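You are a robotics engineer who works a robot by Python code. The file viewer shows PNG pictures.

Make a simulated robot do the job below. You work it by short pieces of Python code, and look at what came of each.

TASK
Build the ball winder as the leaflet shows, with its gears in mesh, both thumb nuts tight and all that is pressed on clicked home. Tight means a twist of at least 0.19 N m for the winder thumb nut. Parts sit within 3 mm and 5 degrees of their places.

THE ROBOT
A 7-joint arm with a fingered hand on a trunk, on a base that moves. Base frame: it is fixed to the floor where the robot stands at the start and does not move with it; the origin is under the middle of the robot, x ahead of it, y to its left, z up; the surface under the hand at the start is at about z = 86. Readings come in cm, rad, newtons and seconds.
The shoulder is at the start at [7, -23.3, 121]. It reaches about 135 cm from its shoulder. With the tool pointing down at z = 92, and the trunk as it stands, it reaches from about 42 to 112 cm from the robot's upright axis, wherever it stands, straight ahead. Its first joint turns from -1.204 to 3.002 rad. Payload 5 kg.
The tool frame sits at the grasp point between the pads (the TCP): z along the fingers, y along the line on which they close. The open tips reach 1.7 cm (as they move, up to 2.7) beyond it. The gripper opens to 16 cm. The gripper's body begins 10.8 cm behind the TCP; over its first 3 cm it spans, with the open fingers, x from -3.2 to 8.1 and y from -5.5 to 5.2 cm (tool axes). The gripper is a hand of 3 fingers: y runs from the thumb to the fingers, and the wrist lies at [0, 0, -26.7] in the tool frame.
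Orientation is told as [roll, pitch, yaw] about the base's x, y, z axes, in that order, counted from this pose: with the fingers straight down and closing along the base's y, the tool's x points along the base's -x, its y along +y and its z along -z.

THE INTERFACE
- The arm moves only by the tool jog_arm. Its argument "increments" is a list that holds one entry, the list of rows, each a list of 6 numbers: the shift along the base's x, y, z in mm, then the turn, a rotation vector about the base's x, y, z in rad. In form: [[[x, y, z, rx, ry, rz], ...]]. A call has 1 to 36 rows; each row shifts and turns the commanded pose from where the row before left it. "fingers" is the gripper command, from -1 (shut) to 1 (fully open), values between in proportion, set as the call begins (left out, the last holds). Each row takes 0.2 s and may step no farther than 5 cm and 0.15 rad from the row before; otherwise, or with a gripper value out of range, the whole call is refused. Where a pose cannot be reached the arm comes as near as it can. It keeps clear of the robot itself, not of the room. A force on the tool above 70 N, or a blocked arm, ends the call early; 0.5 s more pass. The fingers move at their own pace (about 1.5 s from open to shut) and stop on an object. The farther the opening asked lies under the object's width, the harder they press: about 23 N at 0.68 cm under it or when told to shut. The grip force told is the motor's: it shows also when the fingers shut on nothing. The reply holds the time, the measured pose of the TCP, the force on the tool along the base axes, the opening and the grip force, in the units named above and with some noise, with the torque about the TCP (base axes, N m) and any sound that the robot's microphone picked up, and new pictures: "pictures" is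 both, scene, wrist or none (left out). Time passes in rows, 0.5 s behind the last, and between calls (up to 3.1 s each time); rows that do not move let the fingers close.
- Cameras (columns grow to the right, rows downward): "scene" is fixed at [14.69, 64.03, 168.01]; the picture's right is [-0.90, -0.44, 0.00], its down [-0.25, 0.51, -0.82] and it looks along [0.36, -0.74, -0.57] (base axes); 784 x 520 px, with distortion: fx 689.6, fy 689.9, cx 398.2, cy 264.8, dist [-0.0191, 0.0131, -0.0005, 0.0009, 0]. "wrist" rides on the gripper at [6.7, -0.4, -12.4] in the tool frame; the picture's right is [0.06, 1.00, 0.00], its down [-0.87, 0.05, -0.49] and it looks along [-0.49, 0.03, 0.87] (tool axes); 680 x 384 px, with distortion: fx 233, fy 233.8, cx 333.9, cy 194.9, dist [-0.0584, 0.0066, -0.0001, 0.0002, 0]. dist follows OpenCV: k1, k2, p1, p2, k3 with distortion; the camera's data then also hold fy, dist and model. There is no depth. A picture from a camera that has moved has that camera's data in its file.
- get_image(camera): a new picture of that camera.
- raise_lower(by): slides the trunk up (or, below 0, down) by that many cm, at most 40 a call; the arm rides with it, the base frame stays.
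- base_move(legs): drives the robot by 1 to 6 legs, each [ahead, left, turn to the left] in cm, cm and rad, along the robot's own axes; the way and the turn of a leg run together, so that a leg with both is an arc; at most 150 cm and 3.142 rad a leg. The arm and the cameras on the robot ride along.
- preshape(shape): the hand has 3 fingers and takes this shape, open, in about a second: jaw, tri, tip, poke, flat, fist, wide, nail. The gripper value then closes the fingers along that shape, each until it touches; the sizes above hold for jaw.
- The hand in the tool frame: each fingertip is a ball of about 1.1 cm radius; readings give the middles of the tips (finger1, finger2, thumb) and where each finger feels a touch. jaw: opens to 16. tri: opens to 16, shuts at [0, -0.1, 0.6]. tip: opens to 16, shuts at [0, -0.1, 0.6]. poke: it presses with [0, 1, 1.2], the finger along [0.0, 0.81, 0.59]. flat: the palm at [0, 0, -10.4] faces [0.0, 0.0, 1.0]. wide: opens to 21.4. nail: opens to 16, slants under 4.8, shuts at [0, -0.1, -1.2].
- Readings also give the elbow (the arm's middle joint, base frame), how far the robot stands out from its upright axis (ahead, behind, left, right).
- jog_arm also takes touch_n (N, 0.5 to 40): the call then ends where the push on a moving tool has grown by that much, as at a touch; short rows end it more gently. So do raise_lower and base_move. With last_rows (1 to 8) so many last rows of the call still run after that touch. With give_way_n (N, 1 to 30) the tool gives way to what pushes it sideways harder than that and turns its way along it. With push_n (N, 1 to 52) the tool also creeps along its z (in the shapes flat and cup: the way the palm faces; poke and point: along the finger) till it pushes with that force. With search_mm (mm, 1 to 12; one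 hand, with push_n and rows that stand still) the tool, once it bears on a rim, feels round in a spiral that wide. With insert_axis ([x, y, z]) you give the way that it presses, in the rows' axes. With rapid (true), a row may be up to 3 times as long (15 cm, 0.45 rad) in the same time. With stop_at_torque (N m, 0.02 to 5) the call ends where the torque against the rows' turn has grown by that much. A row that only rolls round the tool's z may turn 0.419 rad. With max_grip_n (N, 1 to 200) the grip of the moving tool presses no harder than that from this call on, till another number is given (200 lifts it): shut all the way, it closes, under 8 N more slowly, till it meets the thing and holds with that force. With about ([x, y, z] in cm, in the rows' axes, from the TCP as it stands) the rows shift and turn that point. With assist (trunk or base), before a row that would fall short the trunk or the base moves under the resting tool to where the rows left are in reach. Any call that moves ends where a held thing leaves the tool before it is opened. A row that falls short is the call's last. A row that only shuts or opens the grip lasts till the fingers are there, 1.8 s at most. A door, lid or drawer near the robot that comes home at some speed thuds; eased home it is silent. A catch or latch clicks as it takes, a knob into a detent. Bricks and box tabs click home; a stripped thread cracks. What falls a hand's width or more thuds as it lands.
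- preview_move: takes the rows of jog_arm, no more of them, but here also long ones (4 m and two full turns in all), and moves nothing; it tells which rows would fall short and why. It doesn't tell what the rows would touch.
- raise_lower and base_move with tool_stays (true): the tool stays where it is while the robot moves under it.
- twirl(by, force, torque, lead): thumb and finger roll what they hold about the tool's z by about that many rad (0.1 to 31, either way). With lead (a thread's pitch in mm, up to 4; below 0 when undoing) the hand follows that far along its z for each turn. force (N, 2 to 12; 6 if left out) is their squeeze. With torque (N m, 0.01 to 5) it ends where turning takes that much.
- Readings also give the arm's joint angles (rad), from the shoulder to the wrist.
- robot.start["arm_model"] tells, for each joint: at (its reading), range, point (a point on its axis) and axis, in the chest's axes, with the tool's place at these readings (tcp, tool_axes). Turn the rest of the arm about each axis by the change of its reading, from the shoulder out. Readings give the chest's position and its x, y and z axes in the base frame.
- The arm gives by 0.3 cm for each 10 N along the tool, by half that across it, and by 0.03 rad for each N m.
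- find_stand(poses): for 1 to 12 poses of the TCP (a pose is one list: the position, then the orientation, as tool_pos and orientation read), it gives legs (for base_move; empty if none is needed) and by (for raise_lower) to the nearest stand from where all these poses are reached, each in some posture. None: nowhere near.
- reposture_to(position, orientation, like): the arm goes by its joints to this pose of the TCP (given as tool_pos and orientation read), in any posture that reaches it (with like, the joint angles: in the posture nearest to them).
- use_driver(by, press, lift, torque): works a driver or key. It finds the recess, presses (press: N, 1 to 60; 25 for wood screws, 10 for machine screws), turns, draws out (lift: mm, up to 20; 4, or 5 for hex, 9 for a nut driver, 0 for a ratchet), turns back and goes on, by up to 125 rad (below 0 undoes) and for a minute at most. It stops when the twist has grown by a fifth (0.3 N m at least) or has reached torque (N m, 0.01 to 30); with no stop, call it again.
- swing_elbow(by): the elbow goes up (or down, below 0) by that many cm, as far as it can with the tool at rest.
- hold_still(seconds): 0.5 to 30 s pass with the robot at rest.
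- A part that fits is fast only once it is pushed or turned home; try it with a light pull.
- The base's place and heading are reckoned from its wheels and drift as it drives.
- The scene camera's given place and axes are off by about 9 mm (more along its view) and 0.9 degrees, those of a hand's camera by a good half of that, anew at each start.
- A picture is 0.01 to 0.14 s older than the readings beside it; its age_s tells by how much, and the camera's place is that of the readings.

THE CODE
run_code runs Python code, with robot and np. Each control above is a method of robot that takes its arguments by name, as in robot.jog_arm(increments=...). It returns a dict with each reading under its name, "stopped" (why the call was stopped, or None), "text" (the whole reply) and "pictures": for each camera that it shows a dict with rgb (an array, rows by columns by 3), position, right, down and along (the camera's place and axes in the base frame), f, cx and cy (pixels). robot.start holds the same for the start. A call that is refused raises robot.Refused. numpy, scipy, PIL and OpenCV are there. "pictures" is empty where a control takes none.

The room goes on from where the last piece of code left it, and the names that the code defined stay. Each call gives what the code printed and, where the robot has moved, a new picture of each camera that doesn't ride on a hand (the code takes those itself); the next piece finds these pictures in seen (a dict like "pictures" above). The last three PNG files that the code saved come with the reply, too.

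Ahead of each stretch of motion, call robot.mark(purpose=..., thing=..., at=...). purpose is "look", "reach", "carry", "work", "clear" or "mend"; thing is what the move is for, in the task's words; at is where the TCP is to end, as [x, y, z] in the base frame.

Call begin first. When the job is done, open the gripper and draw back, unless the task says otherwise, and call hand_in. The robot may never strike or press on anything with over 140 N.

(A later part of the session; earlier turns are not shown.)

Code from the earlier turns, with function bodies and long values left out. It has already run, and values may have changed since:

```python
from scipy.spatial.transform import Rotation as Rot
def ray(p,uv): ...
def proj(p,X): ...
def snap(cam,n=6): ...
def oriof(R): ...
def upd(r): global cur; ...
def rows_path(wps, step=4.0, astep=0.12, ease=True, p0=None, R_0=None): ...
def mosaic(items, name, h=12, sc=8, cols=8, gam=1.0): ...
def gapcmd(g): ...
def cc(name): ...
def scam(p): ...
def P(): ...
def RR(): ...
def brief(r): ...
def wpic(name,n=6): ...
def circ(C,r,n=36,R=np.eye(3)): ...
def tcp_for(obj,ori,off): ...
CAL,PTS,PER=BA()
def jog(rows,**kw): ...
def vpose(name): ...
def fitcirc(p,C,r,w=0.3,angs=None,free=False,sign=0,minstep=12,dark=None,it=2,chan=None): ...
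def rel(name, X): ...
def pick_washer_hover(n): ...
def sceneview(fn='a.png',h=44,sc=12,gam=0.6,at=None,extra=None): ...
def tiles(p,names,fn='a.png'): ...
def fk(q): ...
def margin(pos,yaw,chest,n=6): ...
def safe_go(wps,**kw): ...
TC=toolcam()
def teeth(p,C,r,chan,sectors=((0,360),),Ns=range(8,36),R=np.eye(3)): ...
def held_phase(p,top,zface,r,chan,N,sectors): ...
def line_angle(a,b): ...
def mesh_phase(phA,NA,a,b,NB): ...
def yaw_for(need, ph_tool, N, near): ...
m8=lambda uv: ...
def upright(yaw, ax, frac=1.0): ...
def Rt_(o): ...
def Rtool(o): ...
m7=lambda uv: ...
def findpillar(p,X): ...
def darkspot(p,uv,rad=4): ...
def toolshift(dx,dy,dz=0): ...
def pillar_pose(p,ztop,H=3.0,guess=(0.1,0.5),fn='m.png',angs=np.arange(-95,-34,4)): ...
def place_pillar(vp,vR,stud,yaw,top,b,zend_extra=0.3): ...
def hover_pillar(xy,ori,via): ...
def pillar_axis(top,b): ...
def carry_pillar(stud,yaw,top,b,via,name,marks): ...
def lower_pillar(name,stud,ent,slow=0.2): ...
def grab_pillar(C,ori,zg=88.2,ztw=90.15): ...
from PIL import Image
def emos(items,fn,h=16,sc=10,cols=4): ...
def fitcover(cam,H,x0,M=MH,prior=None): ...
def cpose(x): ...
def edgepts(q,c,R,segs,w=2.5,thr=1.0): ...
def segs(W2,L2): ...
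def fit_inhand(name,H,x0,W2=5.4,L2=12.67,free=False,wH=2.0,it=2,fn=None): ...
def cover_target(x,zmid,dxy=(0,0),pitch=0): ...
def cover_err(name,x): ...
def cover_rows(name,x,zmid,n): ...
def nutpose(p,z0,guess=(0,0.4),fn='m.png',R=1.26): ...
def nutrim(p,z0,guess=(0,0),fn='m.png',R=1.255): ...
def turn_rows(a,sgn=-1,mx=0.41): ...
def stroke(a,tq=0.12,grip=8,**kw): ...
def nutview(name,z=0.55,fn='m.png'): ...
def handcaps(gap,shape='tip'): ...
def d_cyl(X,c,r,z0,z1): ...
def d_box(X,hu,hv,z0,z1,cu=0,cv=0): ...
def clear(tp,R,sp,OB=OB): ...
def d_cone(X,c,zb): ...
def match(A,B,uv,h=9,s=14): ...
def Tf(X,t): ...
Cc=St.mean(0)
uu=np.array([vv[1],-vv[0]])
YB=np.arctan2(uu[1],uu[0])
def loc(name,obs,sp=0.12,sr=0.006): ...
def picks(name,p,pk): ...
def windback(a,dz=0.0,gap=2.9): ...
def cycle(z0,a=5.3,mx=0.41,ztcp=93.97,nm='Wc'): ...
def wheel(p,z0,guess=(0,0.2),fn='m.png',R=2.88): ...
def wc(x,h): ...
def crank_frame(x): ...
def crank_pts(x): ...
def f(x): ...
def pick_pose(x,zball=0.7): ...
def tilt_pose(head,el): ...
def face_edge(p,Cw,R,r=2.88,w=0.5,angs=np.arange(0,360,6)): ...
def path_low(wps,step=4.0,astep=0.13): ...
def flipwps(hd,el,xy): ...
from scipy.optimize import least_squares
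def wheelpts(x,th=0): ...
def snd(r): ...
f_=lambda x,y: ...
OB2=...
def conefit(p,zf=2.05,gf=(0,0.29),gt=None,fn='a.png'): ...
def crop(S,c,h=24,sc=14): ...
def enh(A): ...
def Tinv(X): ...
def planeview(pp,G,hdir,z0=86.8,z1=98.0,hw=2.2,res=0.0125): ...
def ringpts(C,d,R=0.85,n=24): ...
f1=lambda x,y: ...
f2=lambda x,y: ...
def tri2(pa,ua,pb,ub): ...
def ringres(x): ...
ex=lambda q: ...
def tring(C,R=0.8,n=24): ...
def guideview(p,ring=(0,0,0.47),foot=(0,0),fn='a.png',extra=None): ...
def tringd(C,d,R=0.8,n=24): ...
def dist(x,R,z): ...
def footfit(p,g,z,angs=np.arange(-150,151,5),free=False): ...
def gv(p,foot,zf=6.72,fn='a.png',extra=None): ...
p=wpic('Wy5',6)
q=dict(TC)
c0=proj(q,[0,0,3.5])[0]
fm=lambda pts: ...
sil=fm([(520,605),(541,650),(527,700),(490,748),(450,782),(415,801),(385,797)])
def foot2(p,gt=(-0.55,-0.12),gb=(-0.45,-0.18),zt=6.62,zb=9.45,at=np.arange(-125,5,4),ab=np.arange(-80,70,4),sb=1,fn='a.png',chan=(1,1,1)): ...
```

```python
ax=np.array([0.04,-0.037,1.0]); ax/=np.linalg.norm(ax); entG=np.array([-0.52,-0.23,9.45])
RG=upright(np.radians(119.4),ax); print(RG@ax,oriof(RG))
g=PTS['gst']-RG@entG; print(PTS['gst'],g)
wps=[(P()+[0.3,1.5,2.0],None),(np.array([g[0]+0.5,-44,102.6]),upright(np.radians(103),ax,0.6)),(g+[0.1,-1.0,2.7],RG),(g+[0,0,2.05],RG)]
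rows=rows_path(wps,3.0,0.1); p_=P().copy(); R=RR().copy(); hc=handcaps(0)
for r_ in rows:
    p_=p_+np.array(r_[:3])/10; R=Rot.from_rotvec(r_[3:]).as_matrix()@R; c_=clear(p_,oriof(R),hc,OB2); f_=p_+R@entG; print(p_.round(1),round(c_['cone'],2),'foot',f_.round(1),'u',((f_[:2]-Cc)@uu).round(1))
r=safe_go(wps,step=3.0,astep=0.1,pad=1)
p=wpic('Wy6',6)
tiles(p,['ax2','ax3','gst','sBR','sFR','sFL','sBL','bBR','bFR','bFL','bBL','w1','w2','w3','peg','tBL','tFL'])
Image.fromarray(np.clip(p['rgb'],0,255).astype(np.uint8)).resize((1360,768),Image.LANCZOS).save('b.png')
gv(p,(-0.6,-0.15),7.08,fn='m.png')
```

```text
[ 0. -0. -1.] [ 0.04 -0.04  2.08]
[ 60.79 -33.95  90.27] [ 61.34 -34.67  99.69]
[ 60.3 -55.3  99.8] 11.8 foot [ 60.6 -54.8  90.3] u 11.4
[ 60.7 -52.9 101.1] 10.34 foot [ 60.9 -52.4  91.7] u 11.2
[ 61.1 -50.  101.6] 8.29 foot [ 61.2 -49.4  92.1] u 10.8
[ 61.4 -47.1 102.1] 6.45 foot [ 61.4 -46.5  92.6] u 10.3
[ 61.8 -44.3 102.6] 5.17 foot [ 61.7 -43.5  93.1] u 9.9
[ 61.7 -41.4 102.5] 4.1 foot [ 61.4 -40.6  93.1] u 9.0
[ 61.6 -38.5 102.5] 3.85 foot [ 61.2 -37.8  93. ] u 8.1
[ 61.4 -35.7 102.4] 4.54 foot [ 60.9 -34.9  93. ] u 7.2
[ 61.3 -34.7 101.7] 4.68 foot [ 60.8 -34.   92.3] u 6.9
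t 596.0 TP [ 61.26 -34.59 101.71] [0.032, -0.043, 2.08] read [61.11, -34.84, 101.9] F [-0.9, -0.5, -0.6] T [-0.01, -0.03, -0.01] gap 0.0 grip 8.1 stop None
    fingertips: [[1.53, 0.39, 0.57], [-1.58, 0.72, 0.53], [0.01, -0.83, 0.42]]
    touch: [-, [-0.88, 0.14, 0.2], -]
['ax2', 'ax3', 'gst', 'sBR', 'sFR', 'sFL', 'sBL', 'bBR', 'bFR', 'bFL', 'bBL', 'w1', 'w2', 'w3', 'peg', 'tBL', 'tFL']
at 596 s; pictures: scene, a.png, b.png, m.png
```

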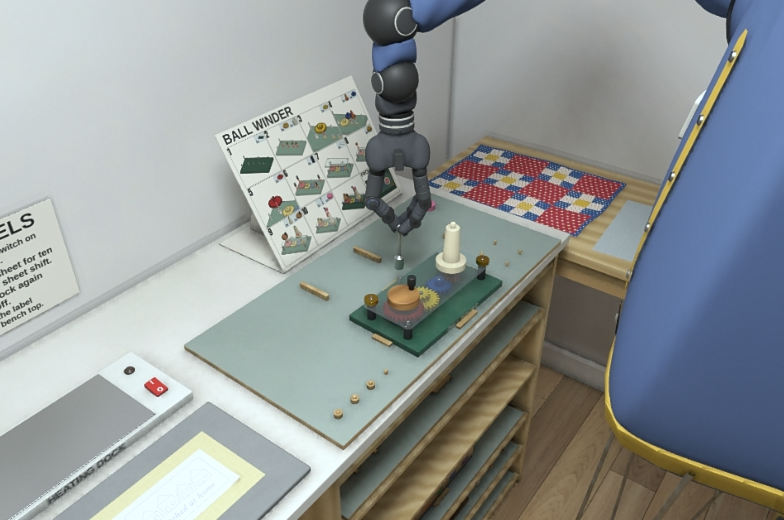

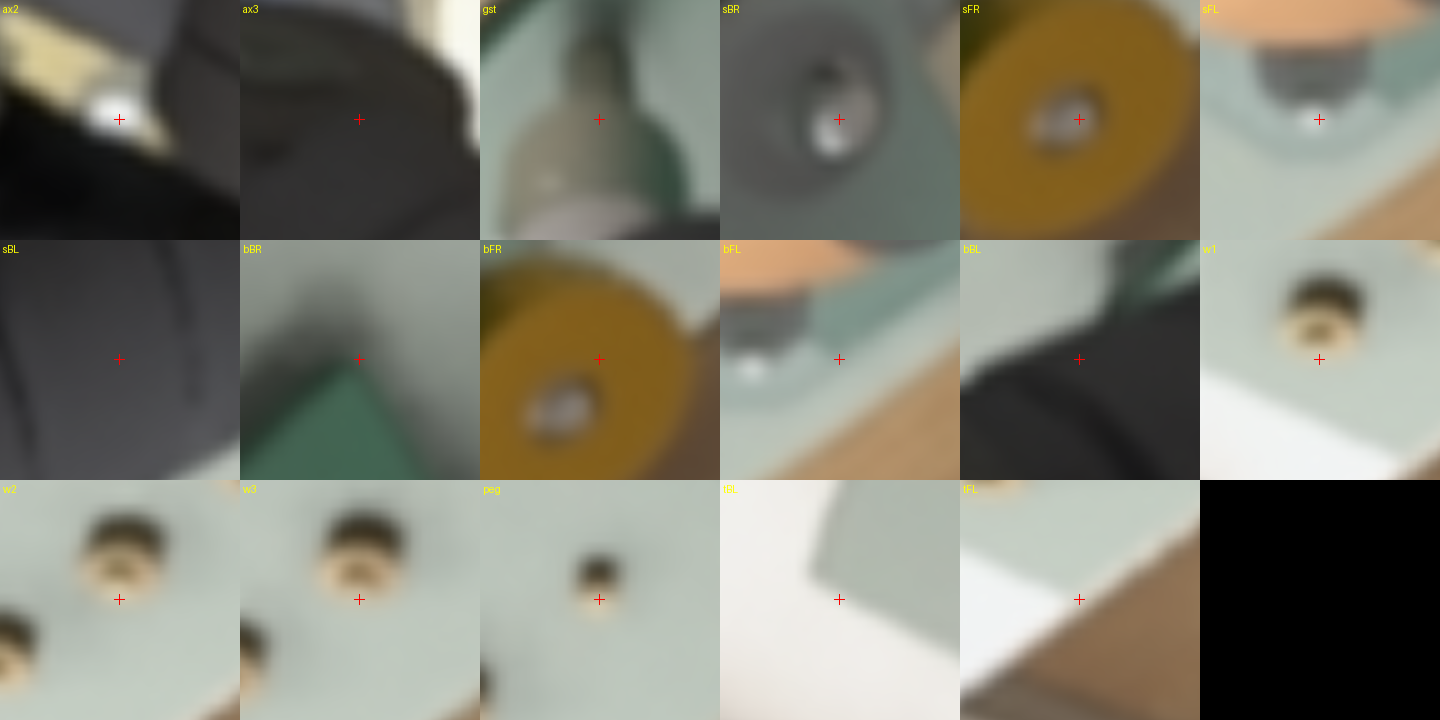

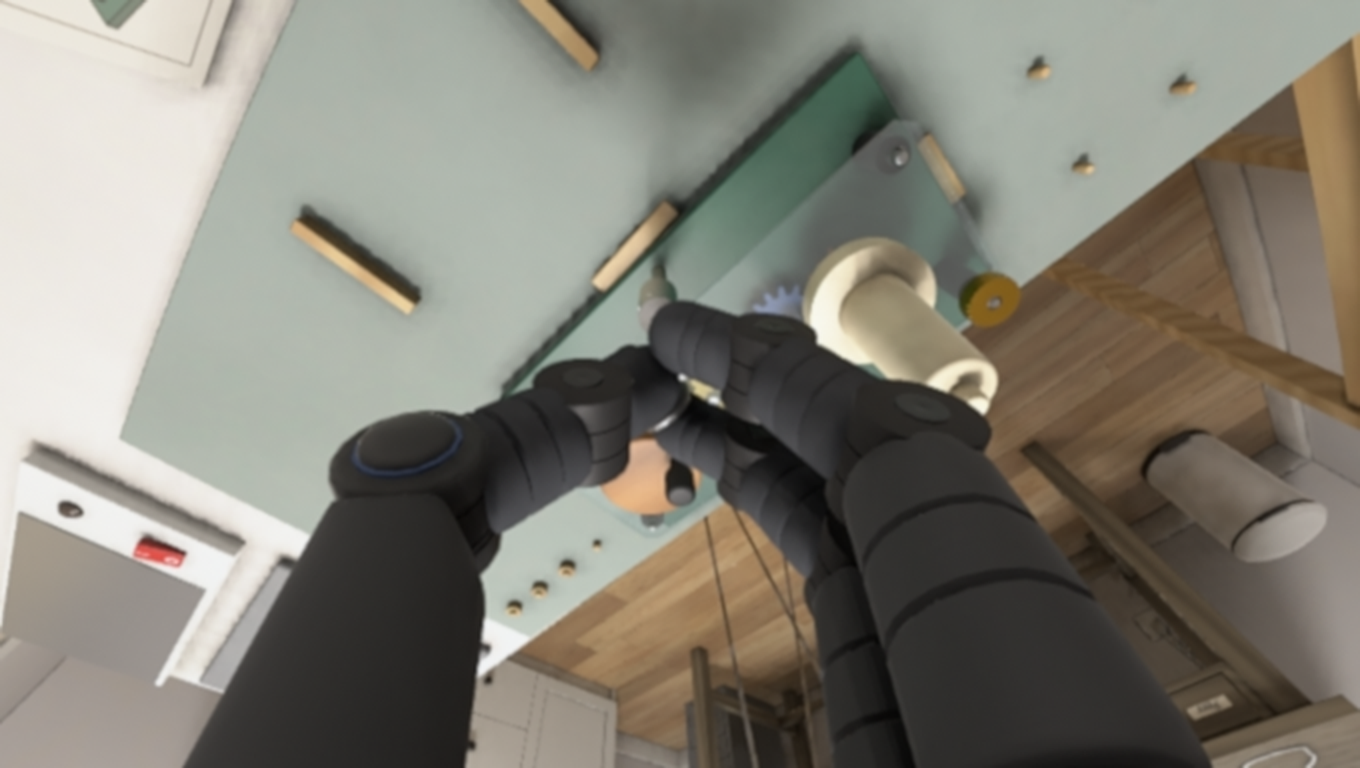

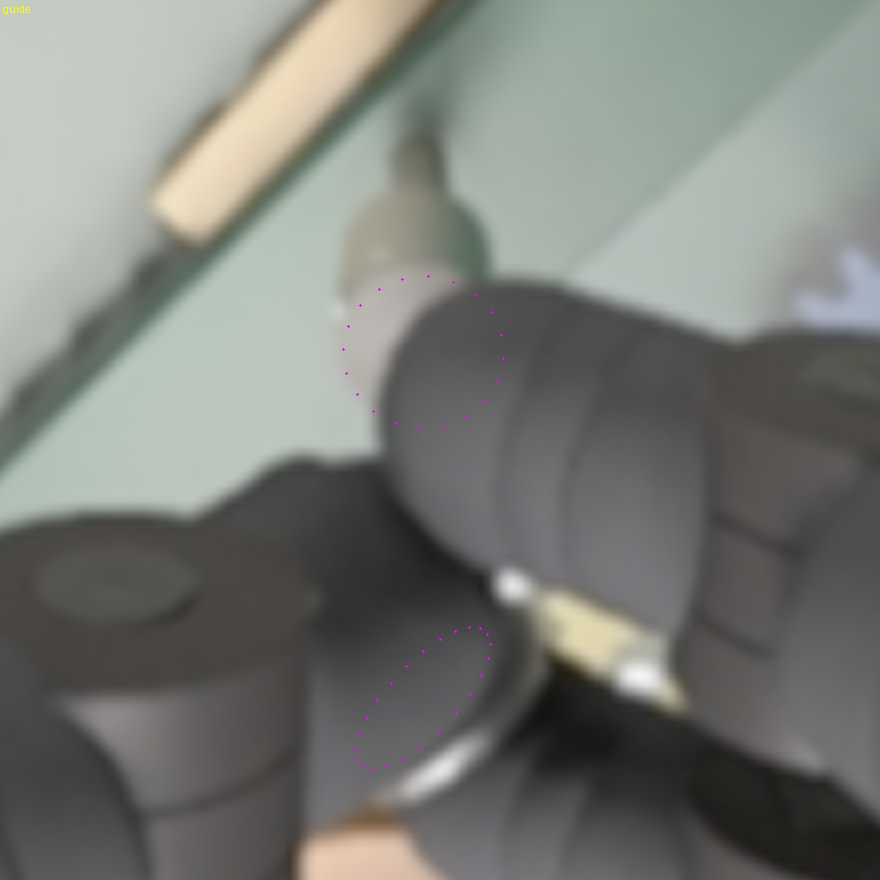

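```python
vp,vR=picks('Wy6',p,{'ax2':(-5,-6),'sBR':(-1,3),'sFR':(-22,2),'sFL':(-7,0),'bBR':(-8,-2),'w1':(-1,-12),'w2':(-2,-10),'w3':(-2,-10),'peg':(-2,0)})
print('stud in tool',vR.T@(PTS['gst']-vp), 'vertical in tool',vR.T@np.array([0,0,-1.]))
Ct,Cb=foot2(p,gt=(-0.5,-0.2),gb=(-0.35,-0.27),zt=7.08,ab=np.r_[np.arange(-88,-24,4),np.arange(28,88,4)],fn=None)
pc=cc('Wy6'); Wb=vp+vR@Cb; Wt_=vp+vR@Ct; print('foot bottom',Wb,'top',Wt_,'offset',Wb-PTS['gst'])
st=np.vstack([circ(PTS['gst'],0.36,12),circ(PTS['gst']-[0,0,1.69],0.36,12)])
S=scam(snap('scene',20))
mosaic([(pc,proj(pc,Wb)[0],'w',np.vstack([proj(pc,st),proj(pc,circ(Wb,0.86,20)),proj(pc,circ(Wt_,0.86,20))])),(S,proj(S,Wb)[0],'s',np.vstack([proj(S,st),proj(S,circ(Wb,0.86,12)),proj(S,circ(Wt_,0.86,12))]))],'a.png',h=24,sc=15,gam=0.9)
```

```text
Wy6 res {'ax2': [-0.1, 0.3], 'sBR': [-0.7, -0.1], 'sFR': [1.2, -0.2], 'sFL': [0.2, -0.6], 'bBR': [0.2, 0.2], 'w1': [-0.1, 0.2], 'w2': [-0.0, 0.1], 'w3': [-0.1, 0.1], 'peg': [-0.1, -0.8]}
pose [ 61.25 -34.66 101.76] [ 0.03 -0.05  2.08]
stud in tool [-0.3  -0.33 11.52] vertical in tool [ 0.05 -0.03  1.  ]
top [-0.43 -0.24  7.08] 24 0.012 bottom [-0.32 -0.29  9.45] 31 0.006
foot bottom [ 60.86 -34.01  92.33] top [ 60.88 -33.99  94.71] offset [ 0.06 -0.05  2.07]
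at 596 s; pictures: a.png
```

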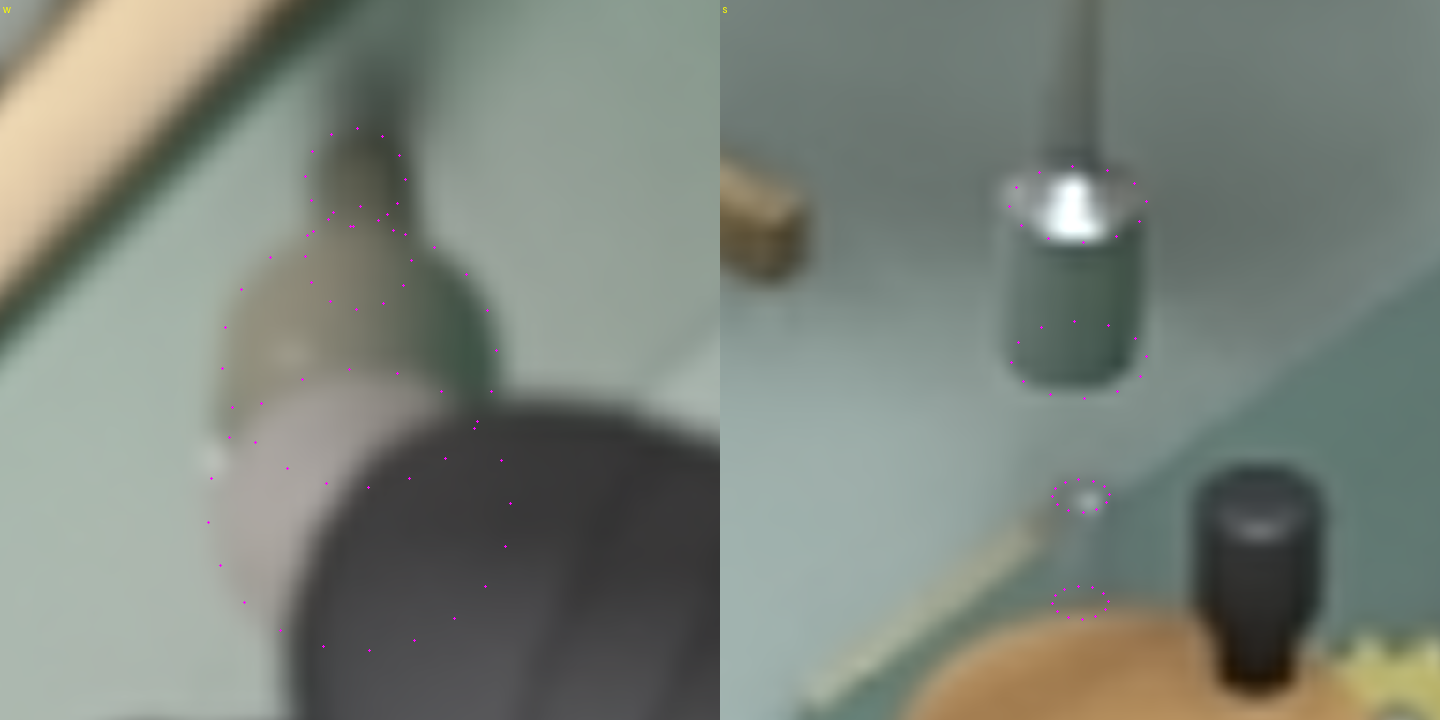

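```python
xd=np.array([np.cos(np.radians(299.4)),np.sin(np.radians(299.4)),0]); yd=np.array([np.cos(np.radians(209.4)),np.sin(np.radians(209.4)),0])
sh=(-0.10*xd+0.11*yd)*10
rows=[[sh[0],sh[1],-6,0,0,0],[0,0,-7,0,0,0],[0,0,-5,0,0,0]]+[[0,0,-1.8,0,0,0]]*5+[[0,0,-3,0,0,0]]*5
r=jog(rows,touch_n=2.5); snd(r)
p=wpic('Wy7',6)
tiles(p,['ax2','sBR','sFR','sFL','bBR','w1','w2','w3','peg'],'b.png')
S=scam(snap('scene',20)); pc=cc('Wy7'); vp,vR=vpose('Wy7'); Wb=vp+vR@np.array([-0.3,-0.29,9.4]); Wt_=vp+vR@np.array([-0.41,-0.24,7.03])
mosaic([(pc,proj(pc,Wb)[0],'w',np.vstack([proj(pc,st),proj(pc,circ(Wb,0.86,20)),proj(pc,circ(Wt_,0.86,20))])),(S,proj(S,Wb)[0],'s',np.vstack([proj(S,st),proj(S,circ(Wb,0.86,12)),proj(S,circ(Wt_,0.86,12))]))],'a.png',h=24,sc=15,gam=0.9)
```

```text
t 599.5 TP [ 61.16 -34.53  97.95] [0.032, -0.045, 2.081] read [61.03, -34.82, 97.86] F [0.6, -0.8, -1.0] T [-0.03, -0.02, -0.01] gap 0.0 grip 8.0 stop stopped in row 13: the force on the tool changed by as much as was asked; the commanded pose now lies on the row's line, as far along as the tool got
    fingertips: [[1.53, 0.39, 0.57], [-1.5, 0.51, 0.45], [0.01, -0.83, 0.42]]
    touch: [-, [-1.0, 0.04, 0.43], -]
    heard: snap
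    stopped in row 13: the force on the tool changed by as much as was asked; the commanded pose now lies on the row's line, as far along as the tool got
SOUND: ['heard: snap']
['ax2', 'sBR', 'sFR', 'sFL', 'bBR', 'w1', 'w2', 'w3', 'peg']
at 599 s; pictures: scene, b.png, a.png
```

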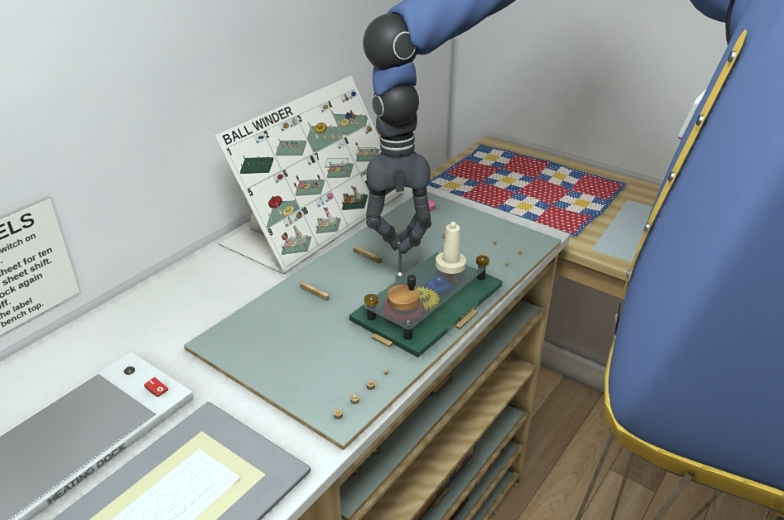

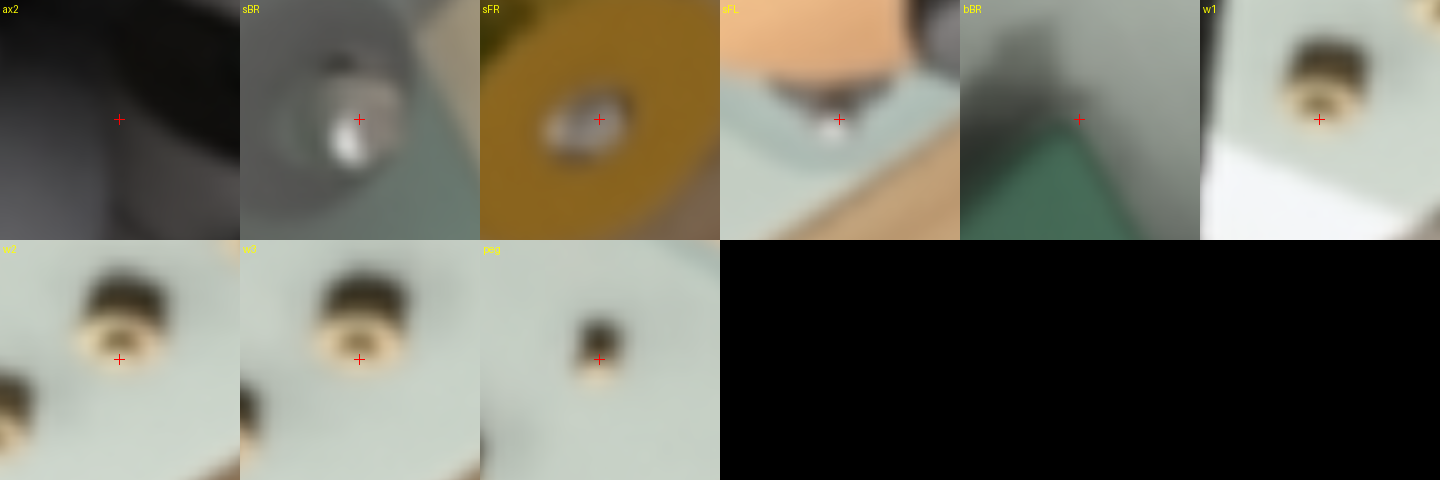

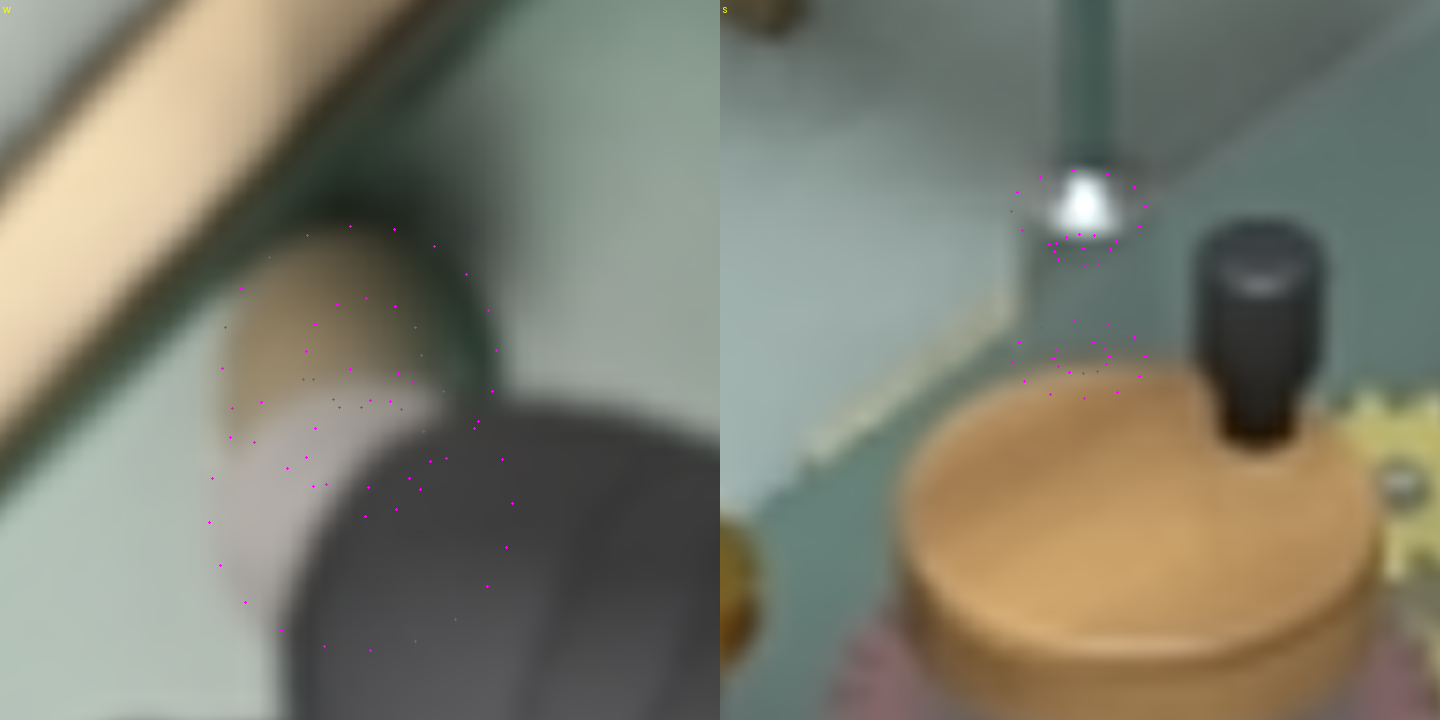

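```python
robot.mark(purpose='work',thing='yarn guide',at=[61.15,-34.55,98.2])
z0=P()[2]
r=jog([[0,0,1.0,0,0,0]]*6,touch_n=2.5); snd(r)
p=wpic('Wy8',4)
S3=scam(snap('scene',12)); pc=cc('Wy8')
mosaic([(S,proj(S,Wt_)[0],'before'),(S3,proj(S3,Wt_)[0],'after')],'a.png',h=24,sc=15,gam=0.9)
gv(p,(-0.45,-0.22),7.03+P()[2]-z0,fn='m.png')
```

```text
t 600.7 TP [ 61.02 -34.65  98.01] [0.032, -0.043, 2.08] read [61.06, -34.81, 97.87] F [2.1, -1.5, -2.5] T [-0.02, -0.03, 0.03] gap 0.0 grip 7.9 stop stopped in row 4: the force on the tool changed by as much as was asked; the commanded pose now lies on the row's line, as far along as the tool got
    fingertips: [[1.53, 0.39, 0.57], [-1.5, 0.51, 0.45], [0.01, -0.83, 0.42]]
    touch: [-, [-1.01, -0.15, 0.19], -]
    stopped in row 4: the force on the tool changed by as much as was asked; the commanded pose now lies on the row's line, as far along as the tool got
SOUND: []
at 601 s; pictures: scene, a.png, m.png
```

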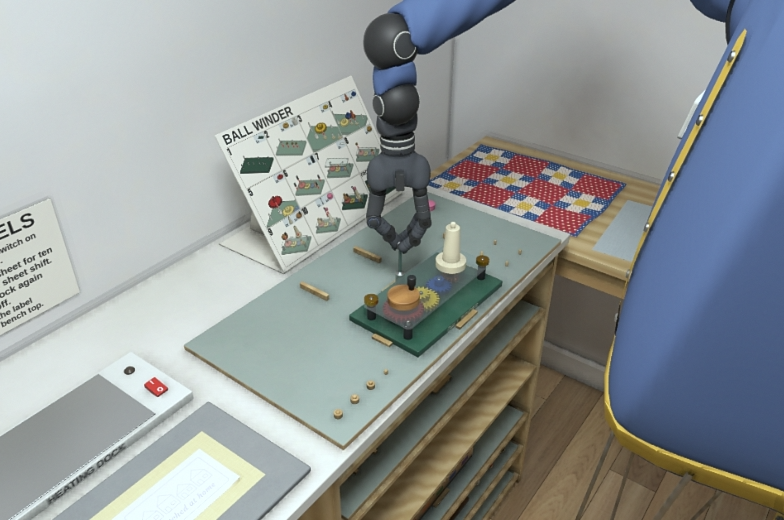

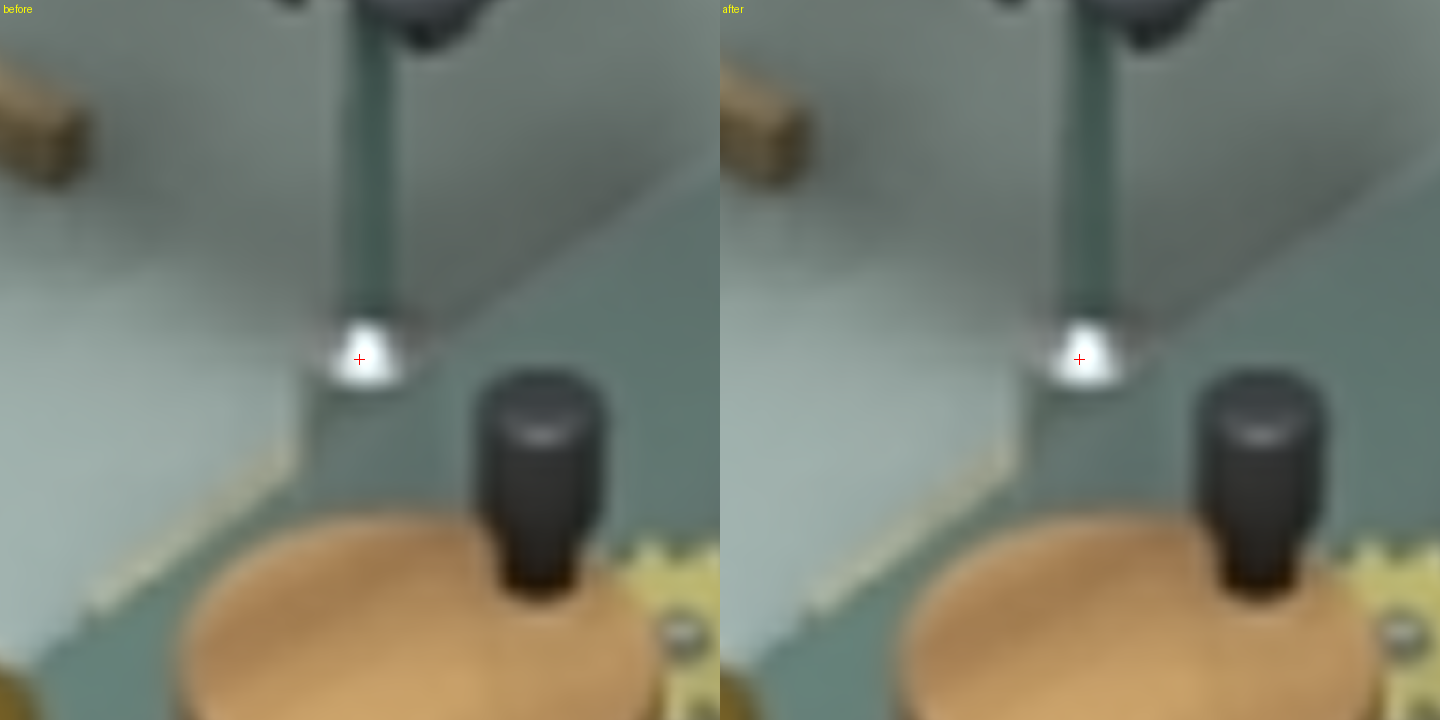

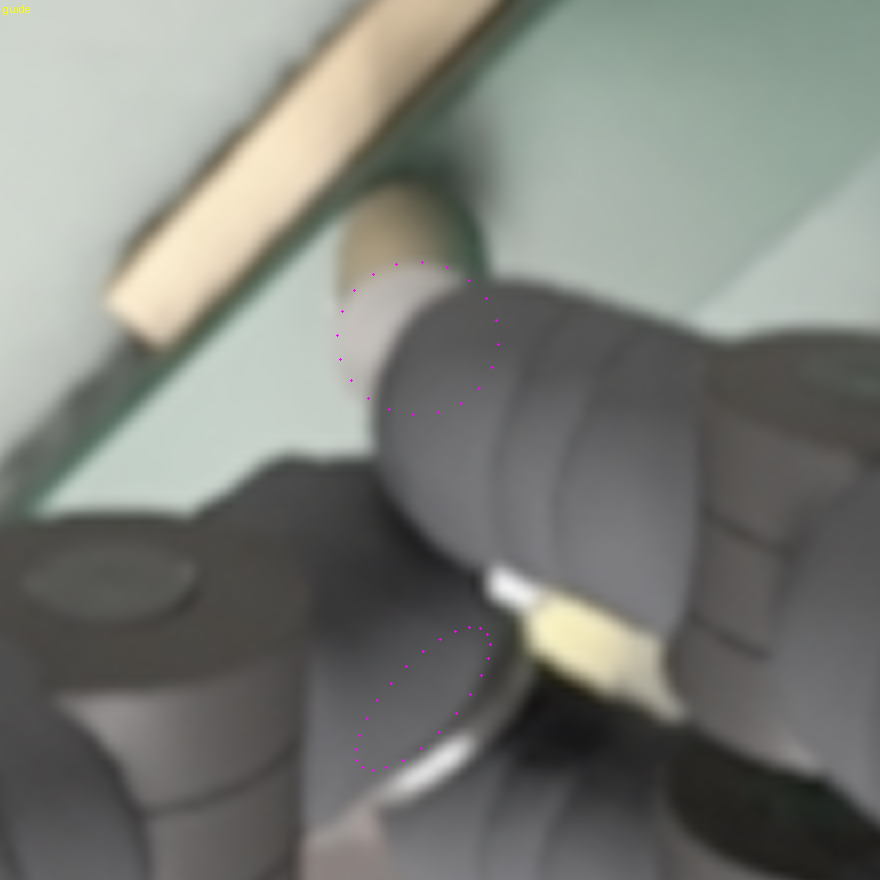

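```python
robot.mark(purpose='clear',thing='yarn guide',at=[61.1,-34.7,101.0])
r=jog([[0,0,-0.5,0,0,0],[0,0,0,0,0,0],[0,0,0,0,0,0]],fingers=gapcmd(4.4),max_grip_n=200); snd(r)
p=wpic('Wy9',6)
q=dict(TC); q['rgb']=p['rgb']
mosaic([(q,proj(q,[0,0,3.5])[0],'guide')],'a.png',h=55,sc=8,gam=0.9)
tiles(p,['ax2','sBR','sFR','sFL','bBR','w1','w2','w3','peg'],'b.png')
```

```text
t 602.4 TP [ 61.07 -34.51  97.85] [0.032, -0.044, 2.081] read [60.92, -34.72, 97.82] F [0.4, 0.3, 0.2] T [0.0, 0.01, 0.0] gap 4.46 grip 0.1 stop None
    mean force: [0.34, -0.04, -0.41]
    fingertips: [[1.48, 3.19, 0.69], [-1.54, 3.24, 0.59], [-0.04, -3.44, 0.57]]
SOUND: []
['ax2', 'sBR', 'sFR', 'sFL', 'bBR', 'w1', 'w2', 'w3', 'peg']
at 602 s; pictures: scene, a.png, b.png
```

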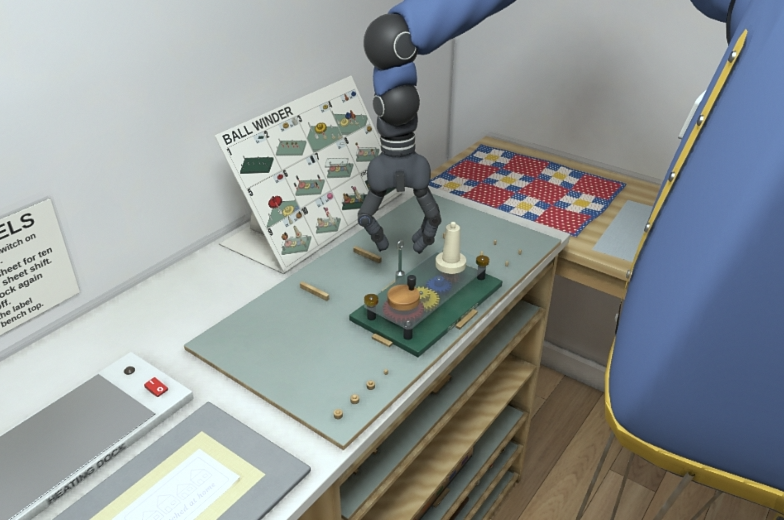

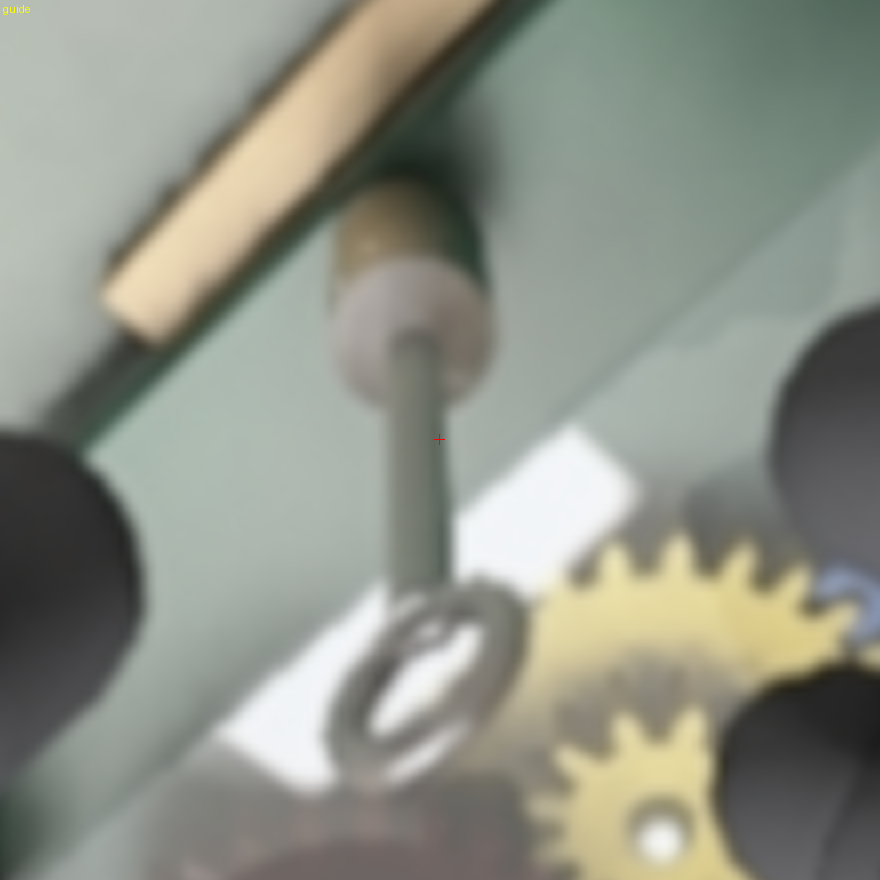

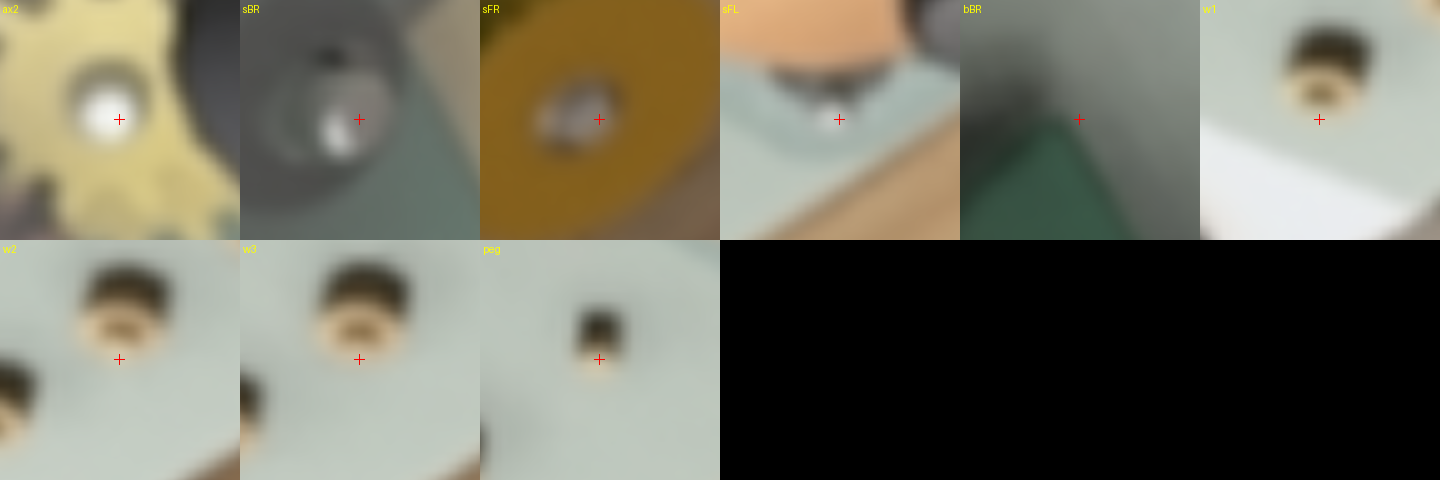

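```python
vp,vR=picks('Wy9',p,{'ax2':(-10,-4),'sBR':(-12,3),'sFR':(-22,0),'sFL':(-9,0),'bBR':(-25,-8),'w1':(1,-9),'w2':(1,-10),'w3':(0,-9),'peg':(1,1)})
pc=cc('Wy9'); c0=proj(q,[0,0,3.5])[0]
sil=c0+(np.array([(478,578),(515,592),(530,630),(517,685),(470,742),(410,784),(362,792),(331,762),(326,715),(350,660),(400,607)],float)-440)/8
rays=np.array([ray(pc,u) for u in sil]); o=pc['position']
for z in (97.3,97.45,97.6):
    s=least_squares(lambda x:dist(x,x[3],z)-x[4],[60.8,-33.95,np.radians(77),0.7,0.22],diff_step=1e-3); print(z,s.x.round(3),np.degrees(s.x[2]).round(1),s.fun.round(3))
print('base v',np.degrees(YB)+90)
# the cap, from the picture taken on the way to the guide and from the scene camera
ph=cc('Wh'); S=scam(snap('scene',12)); print(PTS['pink'])
for z in (88.4,88.7):
    Cp,rp,pp_,ep=fitcirc(ph,[68.6,-65.5,z],1.5,free=True,w=0.6,minstep=10,chan=(1,-1,0),sign=-1,it=4,angs=np.radians(np.arange(0,360,6))); print(z,Cp,rp,len(pp_),ep)
mosaic([(ph,proj(ph,Cp)[0],'cap',np.vstack([proj(ph,circ(Cp,rp,24)),proj(ph,circ(Cp*[1,1,0]+[0,0,87.25],rp,24))])),(S,proj(S,Cp)[0],'s',np.vstack([proj(S,circ(Cp,rp,24)),proj(S,circ(Cp*[1,1,0]+[0,0,87.25],rp,24))]))],'a.png',h=32,sc=11,gam=0.9)
```

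```text
Wy9 res {'ax2': [-0.2, 0.3], 'sBR': [-0.8, -0.2], 'sFR': [0.5, -0.2], 'sFL': [0.3, -0.5], 'bBR': [0.5, 0.6], 'w1': [0.1, 0.1], 'w2': [-0.1, 0.2], 'w3': [-0.1, 0.2], 'peg': [-0.4, -0.8]}
pose [ 61.01 -34.64  97.86] [ 0.03 -0.05  2.08]
97.3 [ 60.67 -33.94   1.28   0.72   0.26] 73.5 [-0.01  0.01  0.    0.01 -0.02 -0.01  0.02 -0.01 -0.01  0.01  0.01]
97.45 [ 60.73 -34.03   1.28   0.71   0.25] 73.5 [-0.01  0.01  0.    0.01 -0.02 -0.01  0.02 -0.01 -0.01  0.01  0.01]
97.6 [ 60.78 -34.11   1.28   0.7    0.25] 73.5 [-0.01  0.01  0.    0.01 -0.02 -0.01  0.02 -0.01 -0.01  0.01  0.01]
base v 76.91281048491595
[ 68.52 -65.52  88.45]
88.4 [ 68.64 -65.37  88.4 ] 1.6130635343412083 60 0.005306826190238034
88.7 [ 68.51 -65.32  88.7 ] 1.590789453529993 60 0.005111162704551697
at 602 s; pictures: a.png
```

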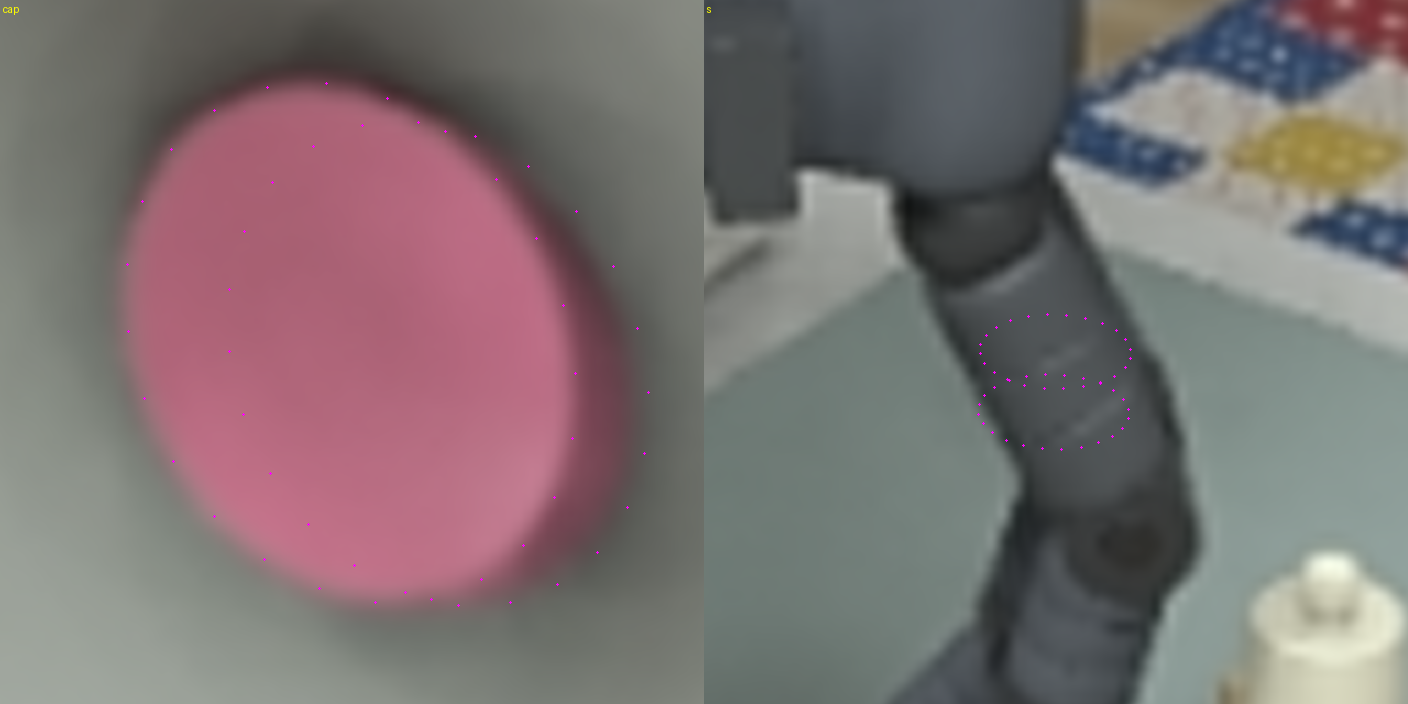

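```python
oriP=[0,0,np.radians(150)]; Cp=np.array([68.62,-65.37,88.4])
g=tcp_for(Cp,oriP,[0,0.3,0])
OB2['guide']=lambda X:d_cyl(X,PTS['gst'],0.95,88.6,98.4)
wps=[(P()+[0.5,-1.2,2.8],None),(np.array([64.5,-46,100.5]),[0,0,np.radians(130)]),(np.array([g[0],g[1],92.5]),oriP)]
rows=rows_path(wps,4.0,0.12); p_=P().copy(); R=RR().copy(); hc=handcaps(4.4)
cl=[]
for r_ in rows:
    p_=p_+np.array(r_[:3])/10; R=Rot.from_rotvec(r_[3:]).as_matrix()@R; c_=clear(p_,oriof(R),hc,OB2); cl.append((round(c_['cone'],1),round(c_['guide'],1)))
print(cl)
assert min(min(c) for c in cl)>0.8
robot.mark(purpose='reach',thing='pink cap',at=[float(g[0]),float(g[1]),87.35])
r=safe_go(wps,step=4.0)
p=wpic('Wh')
Image.fromarray(np.clip(p['rgb'],0,255).astype(np.uint8)).resize((1360,768),Image.LANCZOS).save('b.png')
```

```text
[(1.7, 1.3), (2.0, 3.1), (4.5, 6.1), (8.2, 9.5), (11.7, 12.1), (14.7, 15.0), (17.9, 17.7), (20.3, 20.7), (22.7, 23.9), (23.7, 25.2)]
t 604.9 TP [ 68.57 -65.    92.34] [0.005, -0.0, 2.617] read [68.5, -64.99, 92.37] F [0.6, 0.9, 0.2] T [-0.04, 0.05, -0.04] gap 4.46 grip 0.1 stop None
    fingertips: [[1.48, 3.19, 0.69], [-1.54, 3.24, 0.59], [-0.04, -3.44, 0.57]]
at 605 s; pictures: scene, b.png
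```

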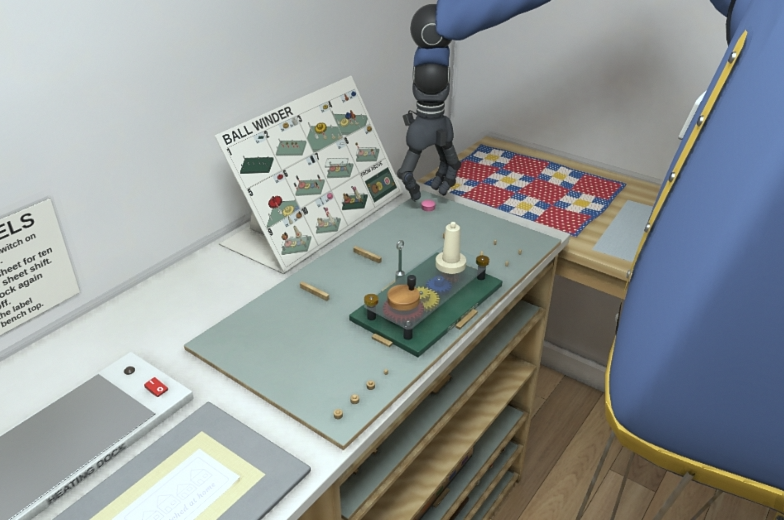

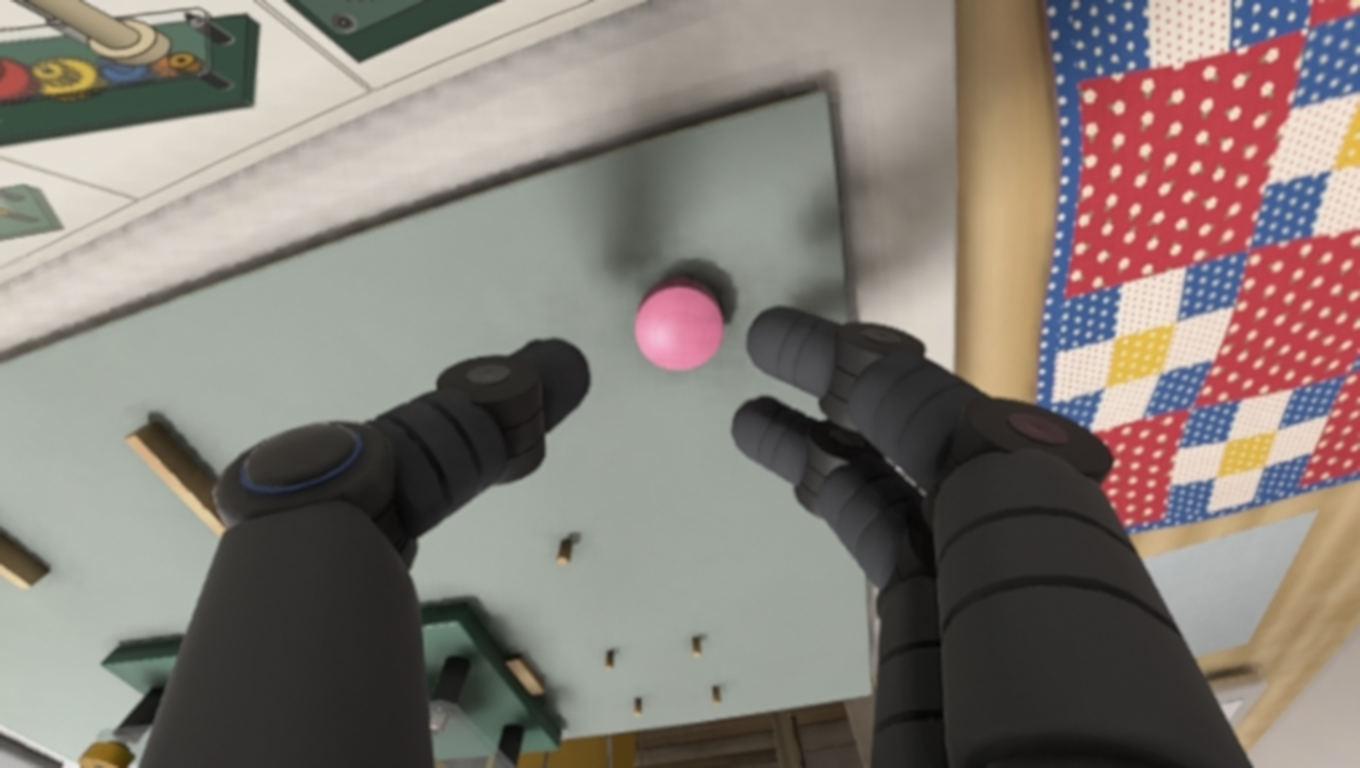

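```python
r=upd(robot.preshape(shape='nail')); brief(r)
p=wpic('Wh')
Cp,rp,pp_,ep=fitcirc(p,[68.62,-65.37,88.4],1.6,free=True,w=0.6,minstep=10,chan=(1,-1,0),sign=-1,it=4,angs=np.radians(np.arange(150-110,150+111,5))); print(Cp,rp,len(pp_),ep)
Cb_,rb_,pb_,eb_=fitcirc(p,[Cp[0],Cp[1],87.25],rp,free=False,w=0.25,minstep=5,chan=(1,-1,0),sign=-1,it=3,angs=np.radians(np.arange(330-40,330+41,5))); print(Cb_,eb_)
mosaic([(p,proj(p,Cp)[0],'cap',np.vstack([proj(p,circ(Cp,rp,24)),proj(p,circ(Cp*[1,1,0]+[0,0,87.25],rp,24))]))],'a.png',h=36,sc=11,gam=0.9)
```

```text
t 605.8 TP [ 68.62 -65.06  92.37] [0.006, 0.002, 2.616] read [68.63, -65.04, 92.62] F [-0.7, -0.2, -0.4] T [0.01, -0.01, -0.01] gap 15.85 grip 0.0 stop None
    fingertips: [[1.51, 8.92, 0.63], [-1.5, 8.76, 0.74], [0.03, -9.01, 0.52]]
[ 68.51 -65.62  88.4 ] 1.6034089947425985 45 0.004624689272549221
[ 68.27 -65.38  87.25] 0.020214113209629847
at 606 s; pictures: scene, a.png
```

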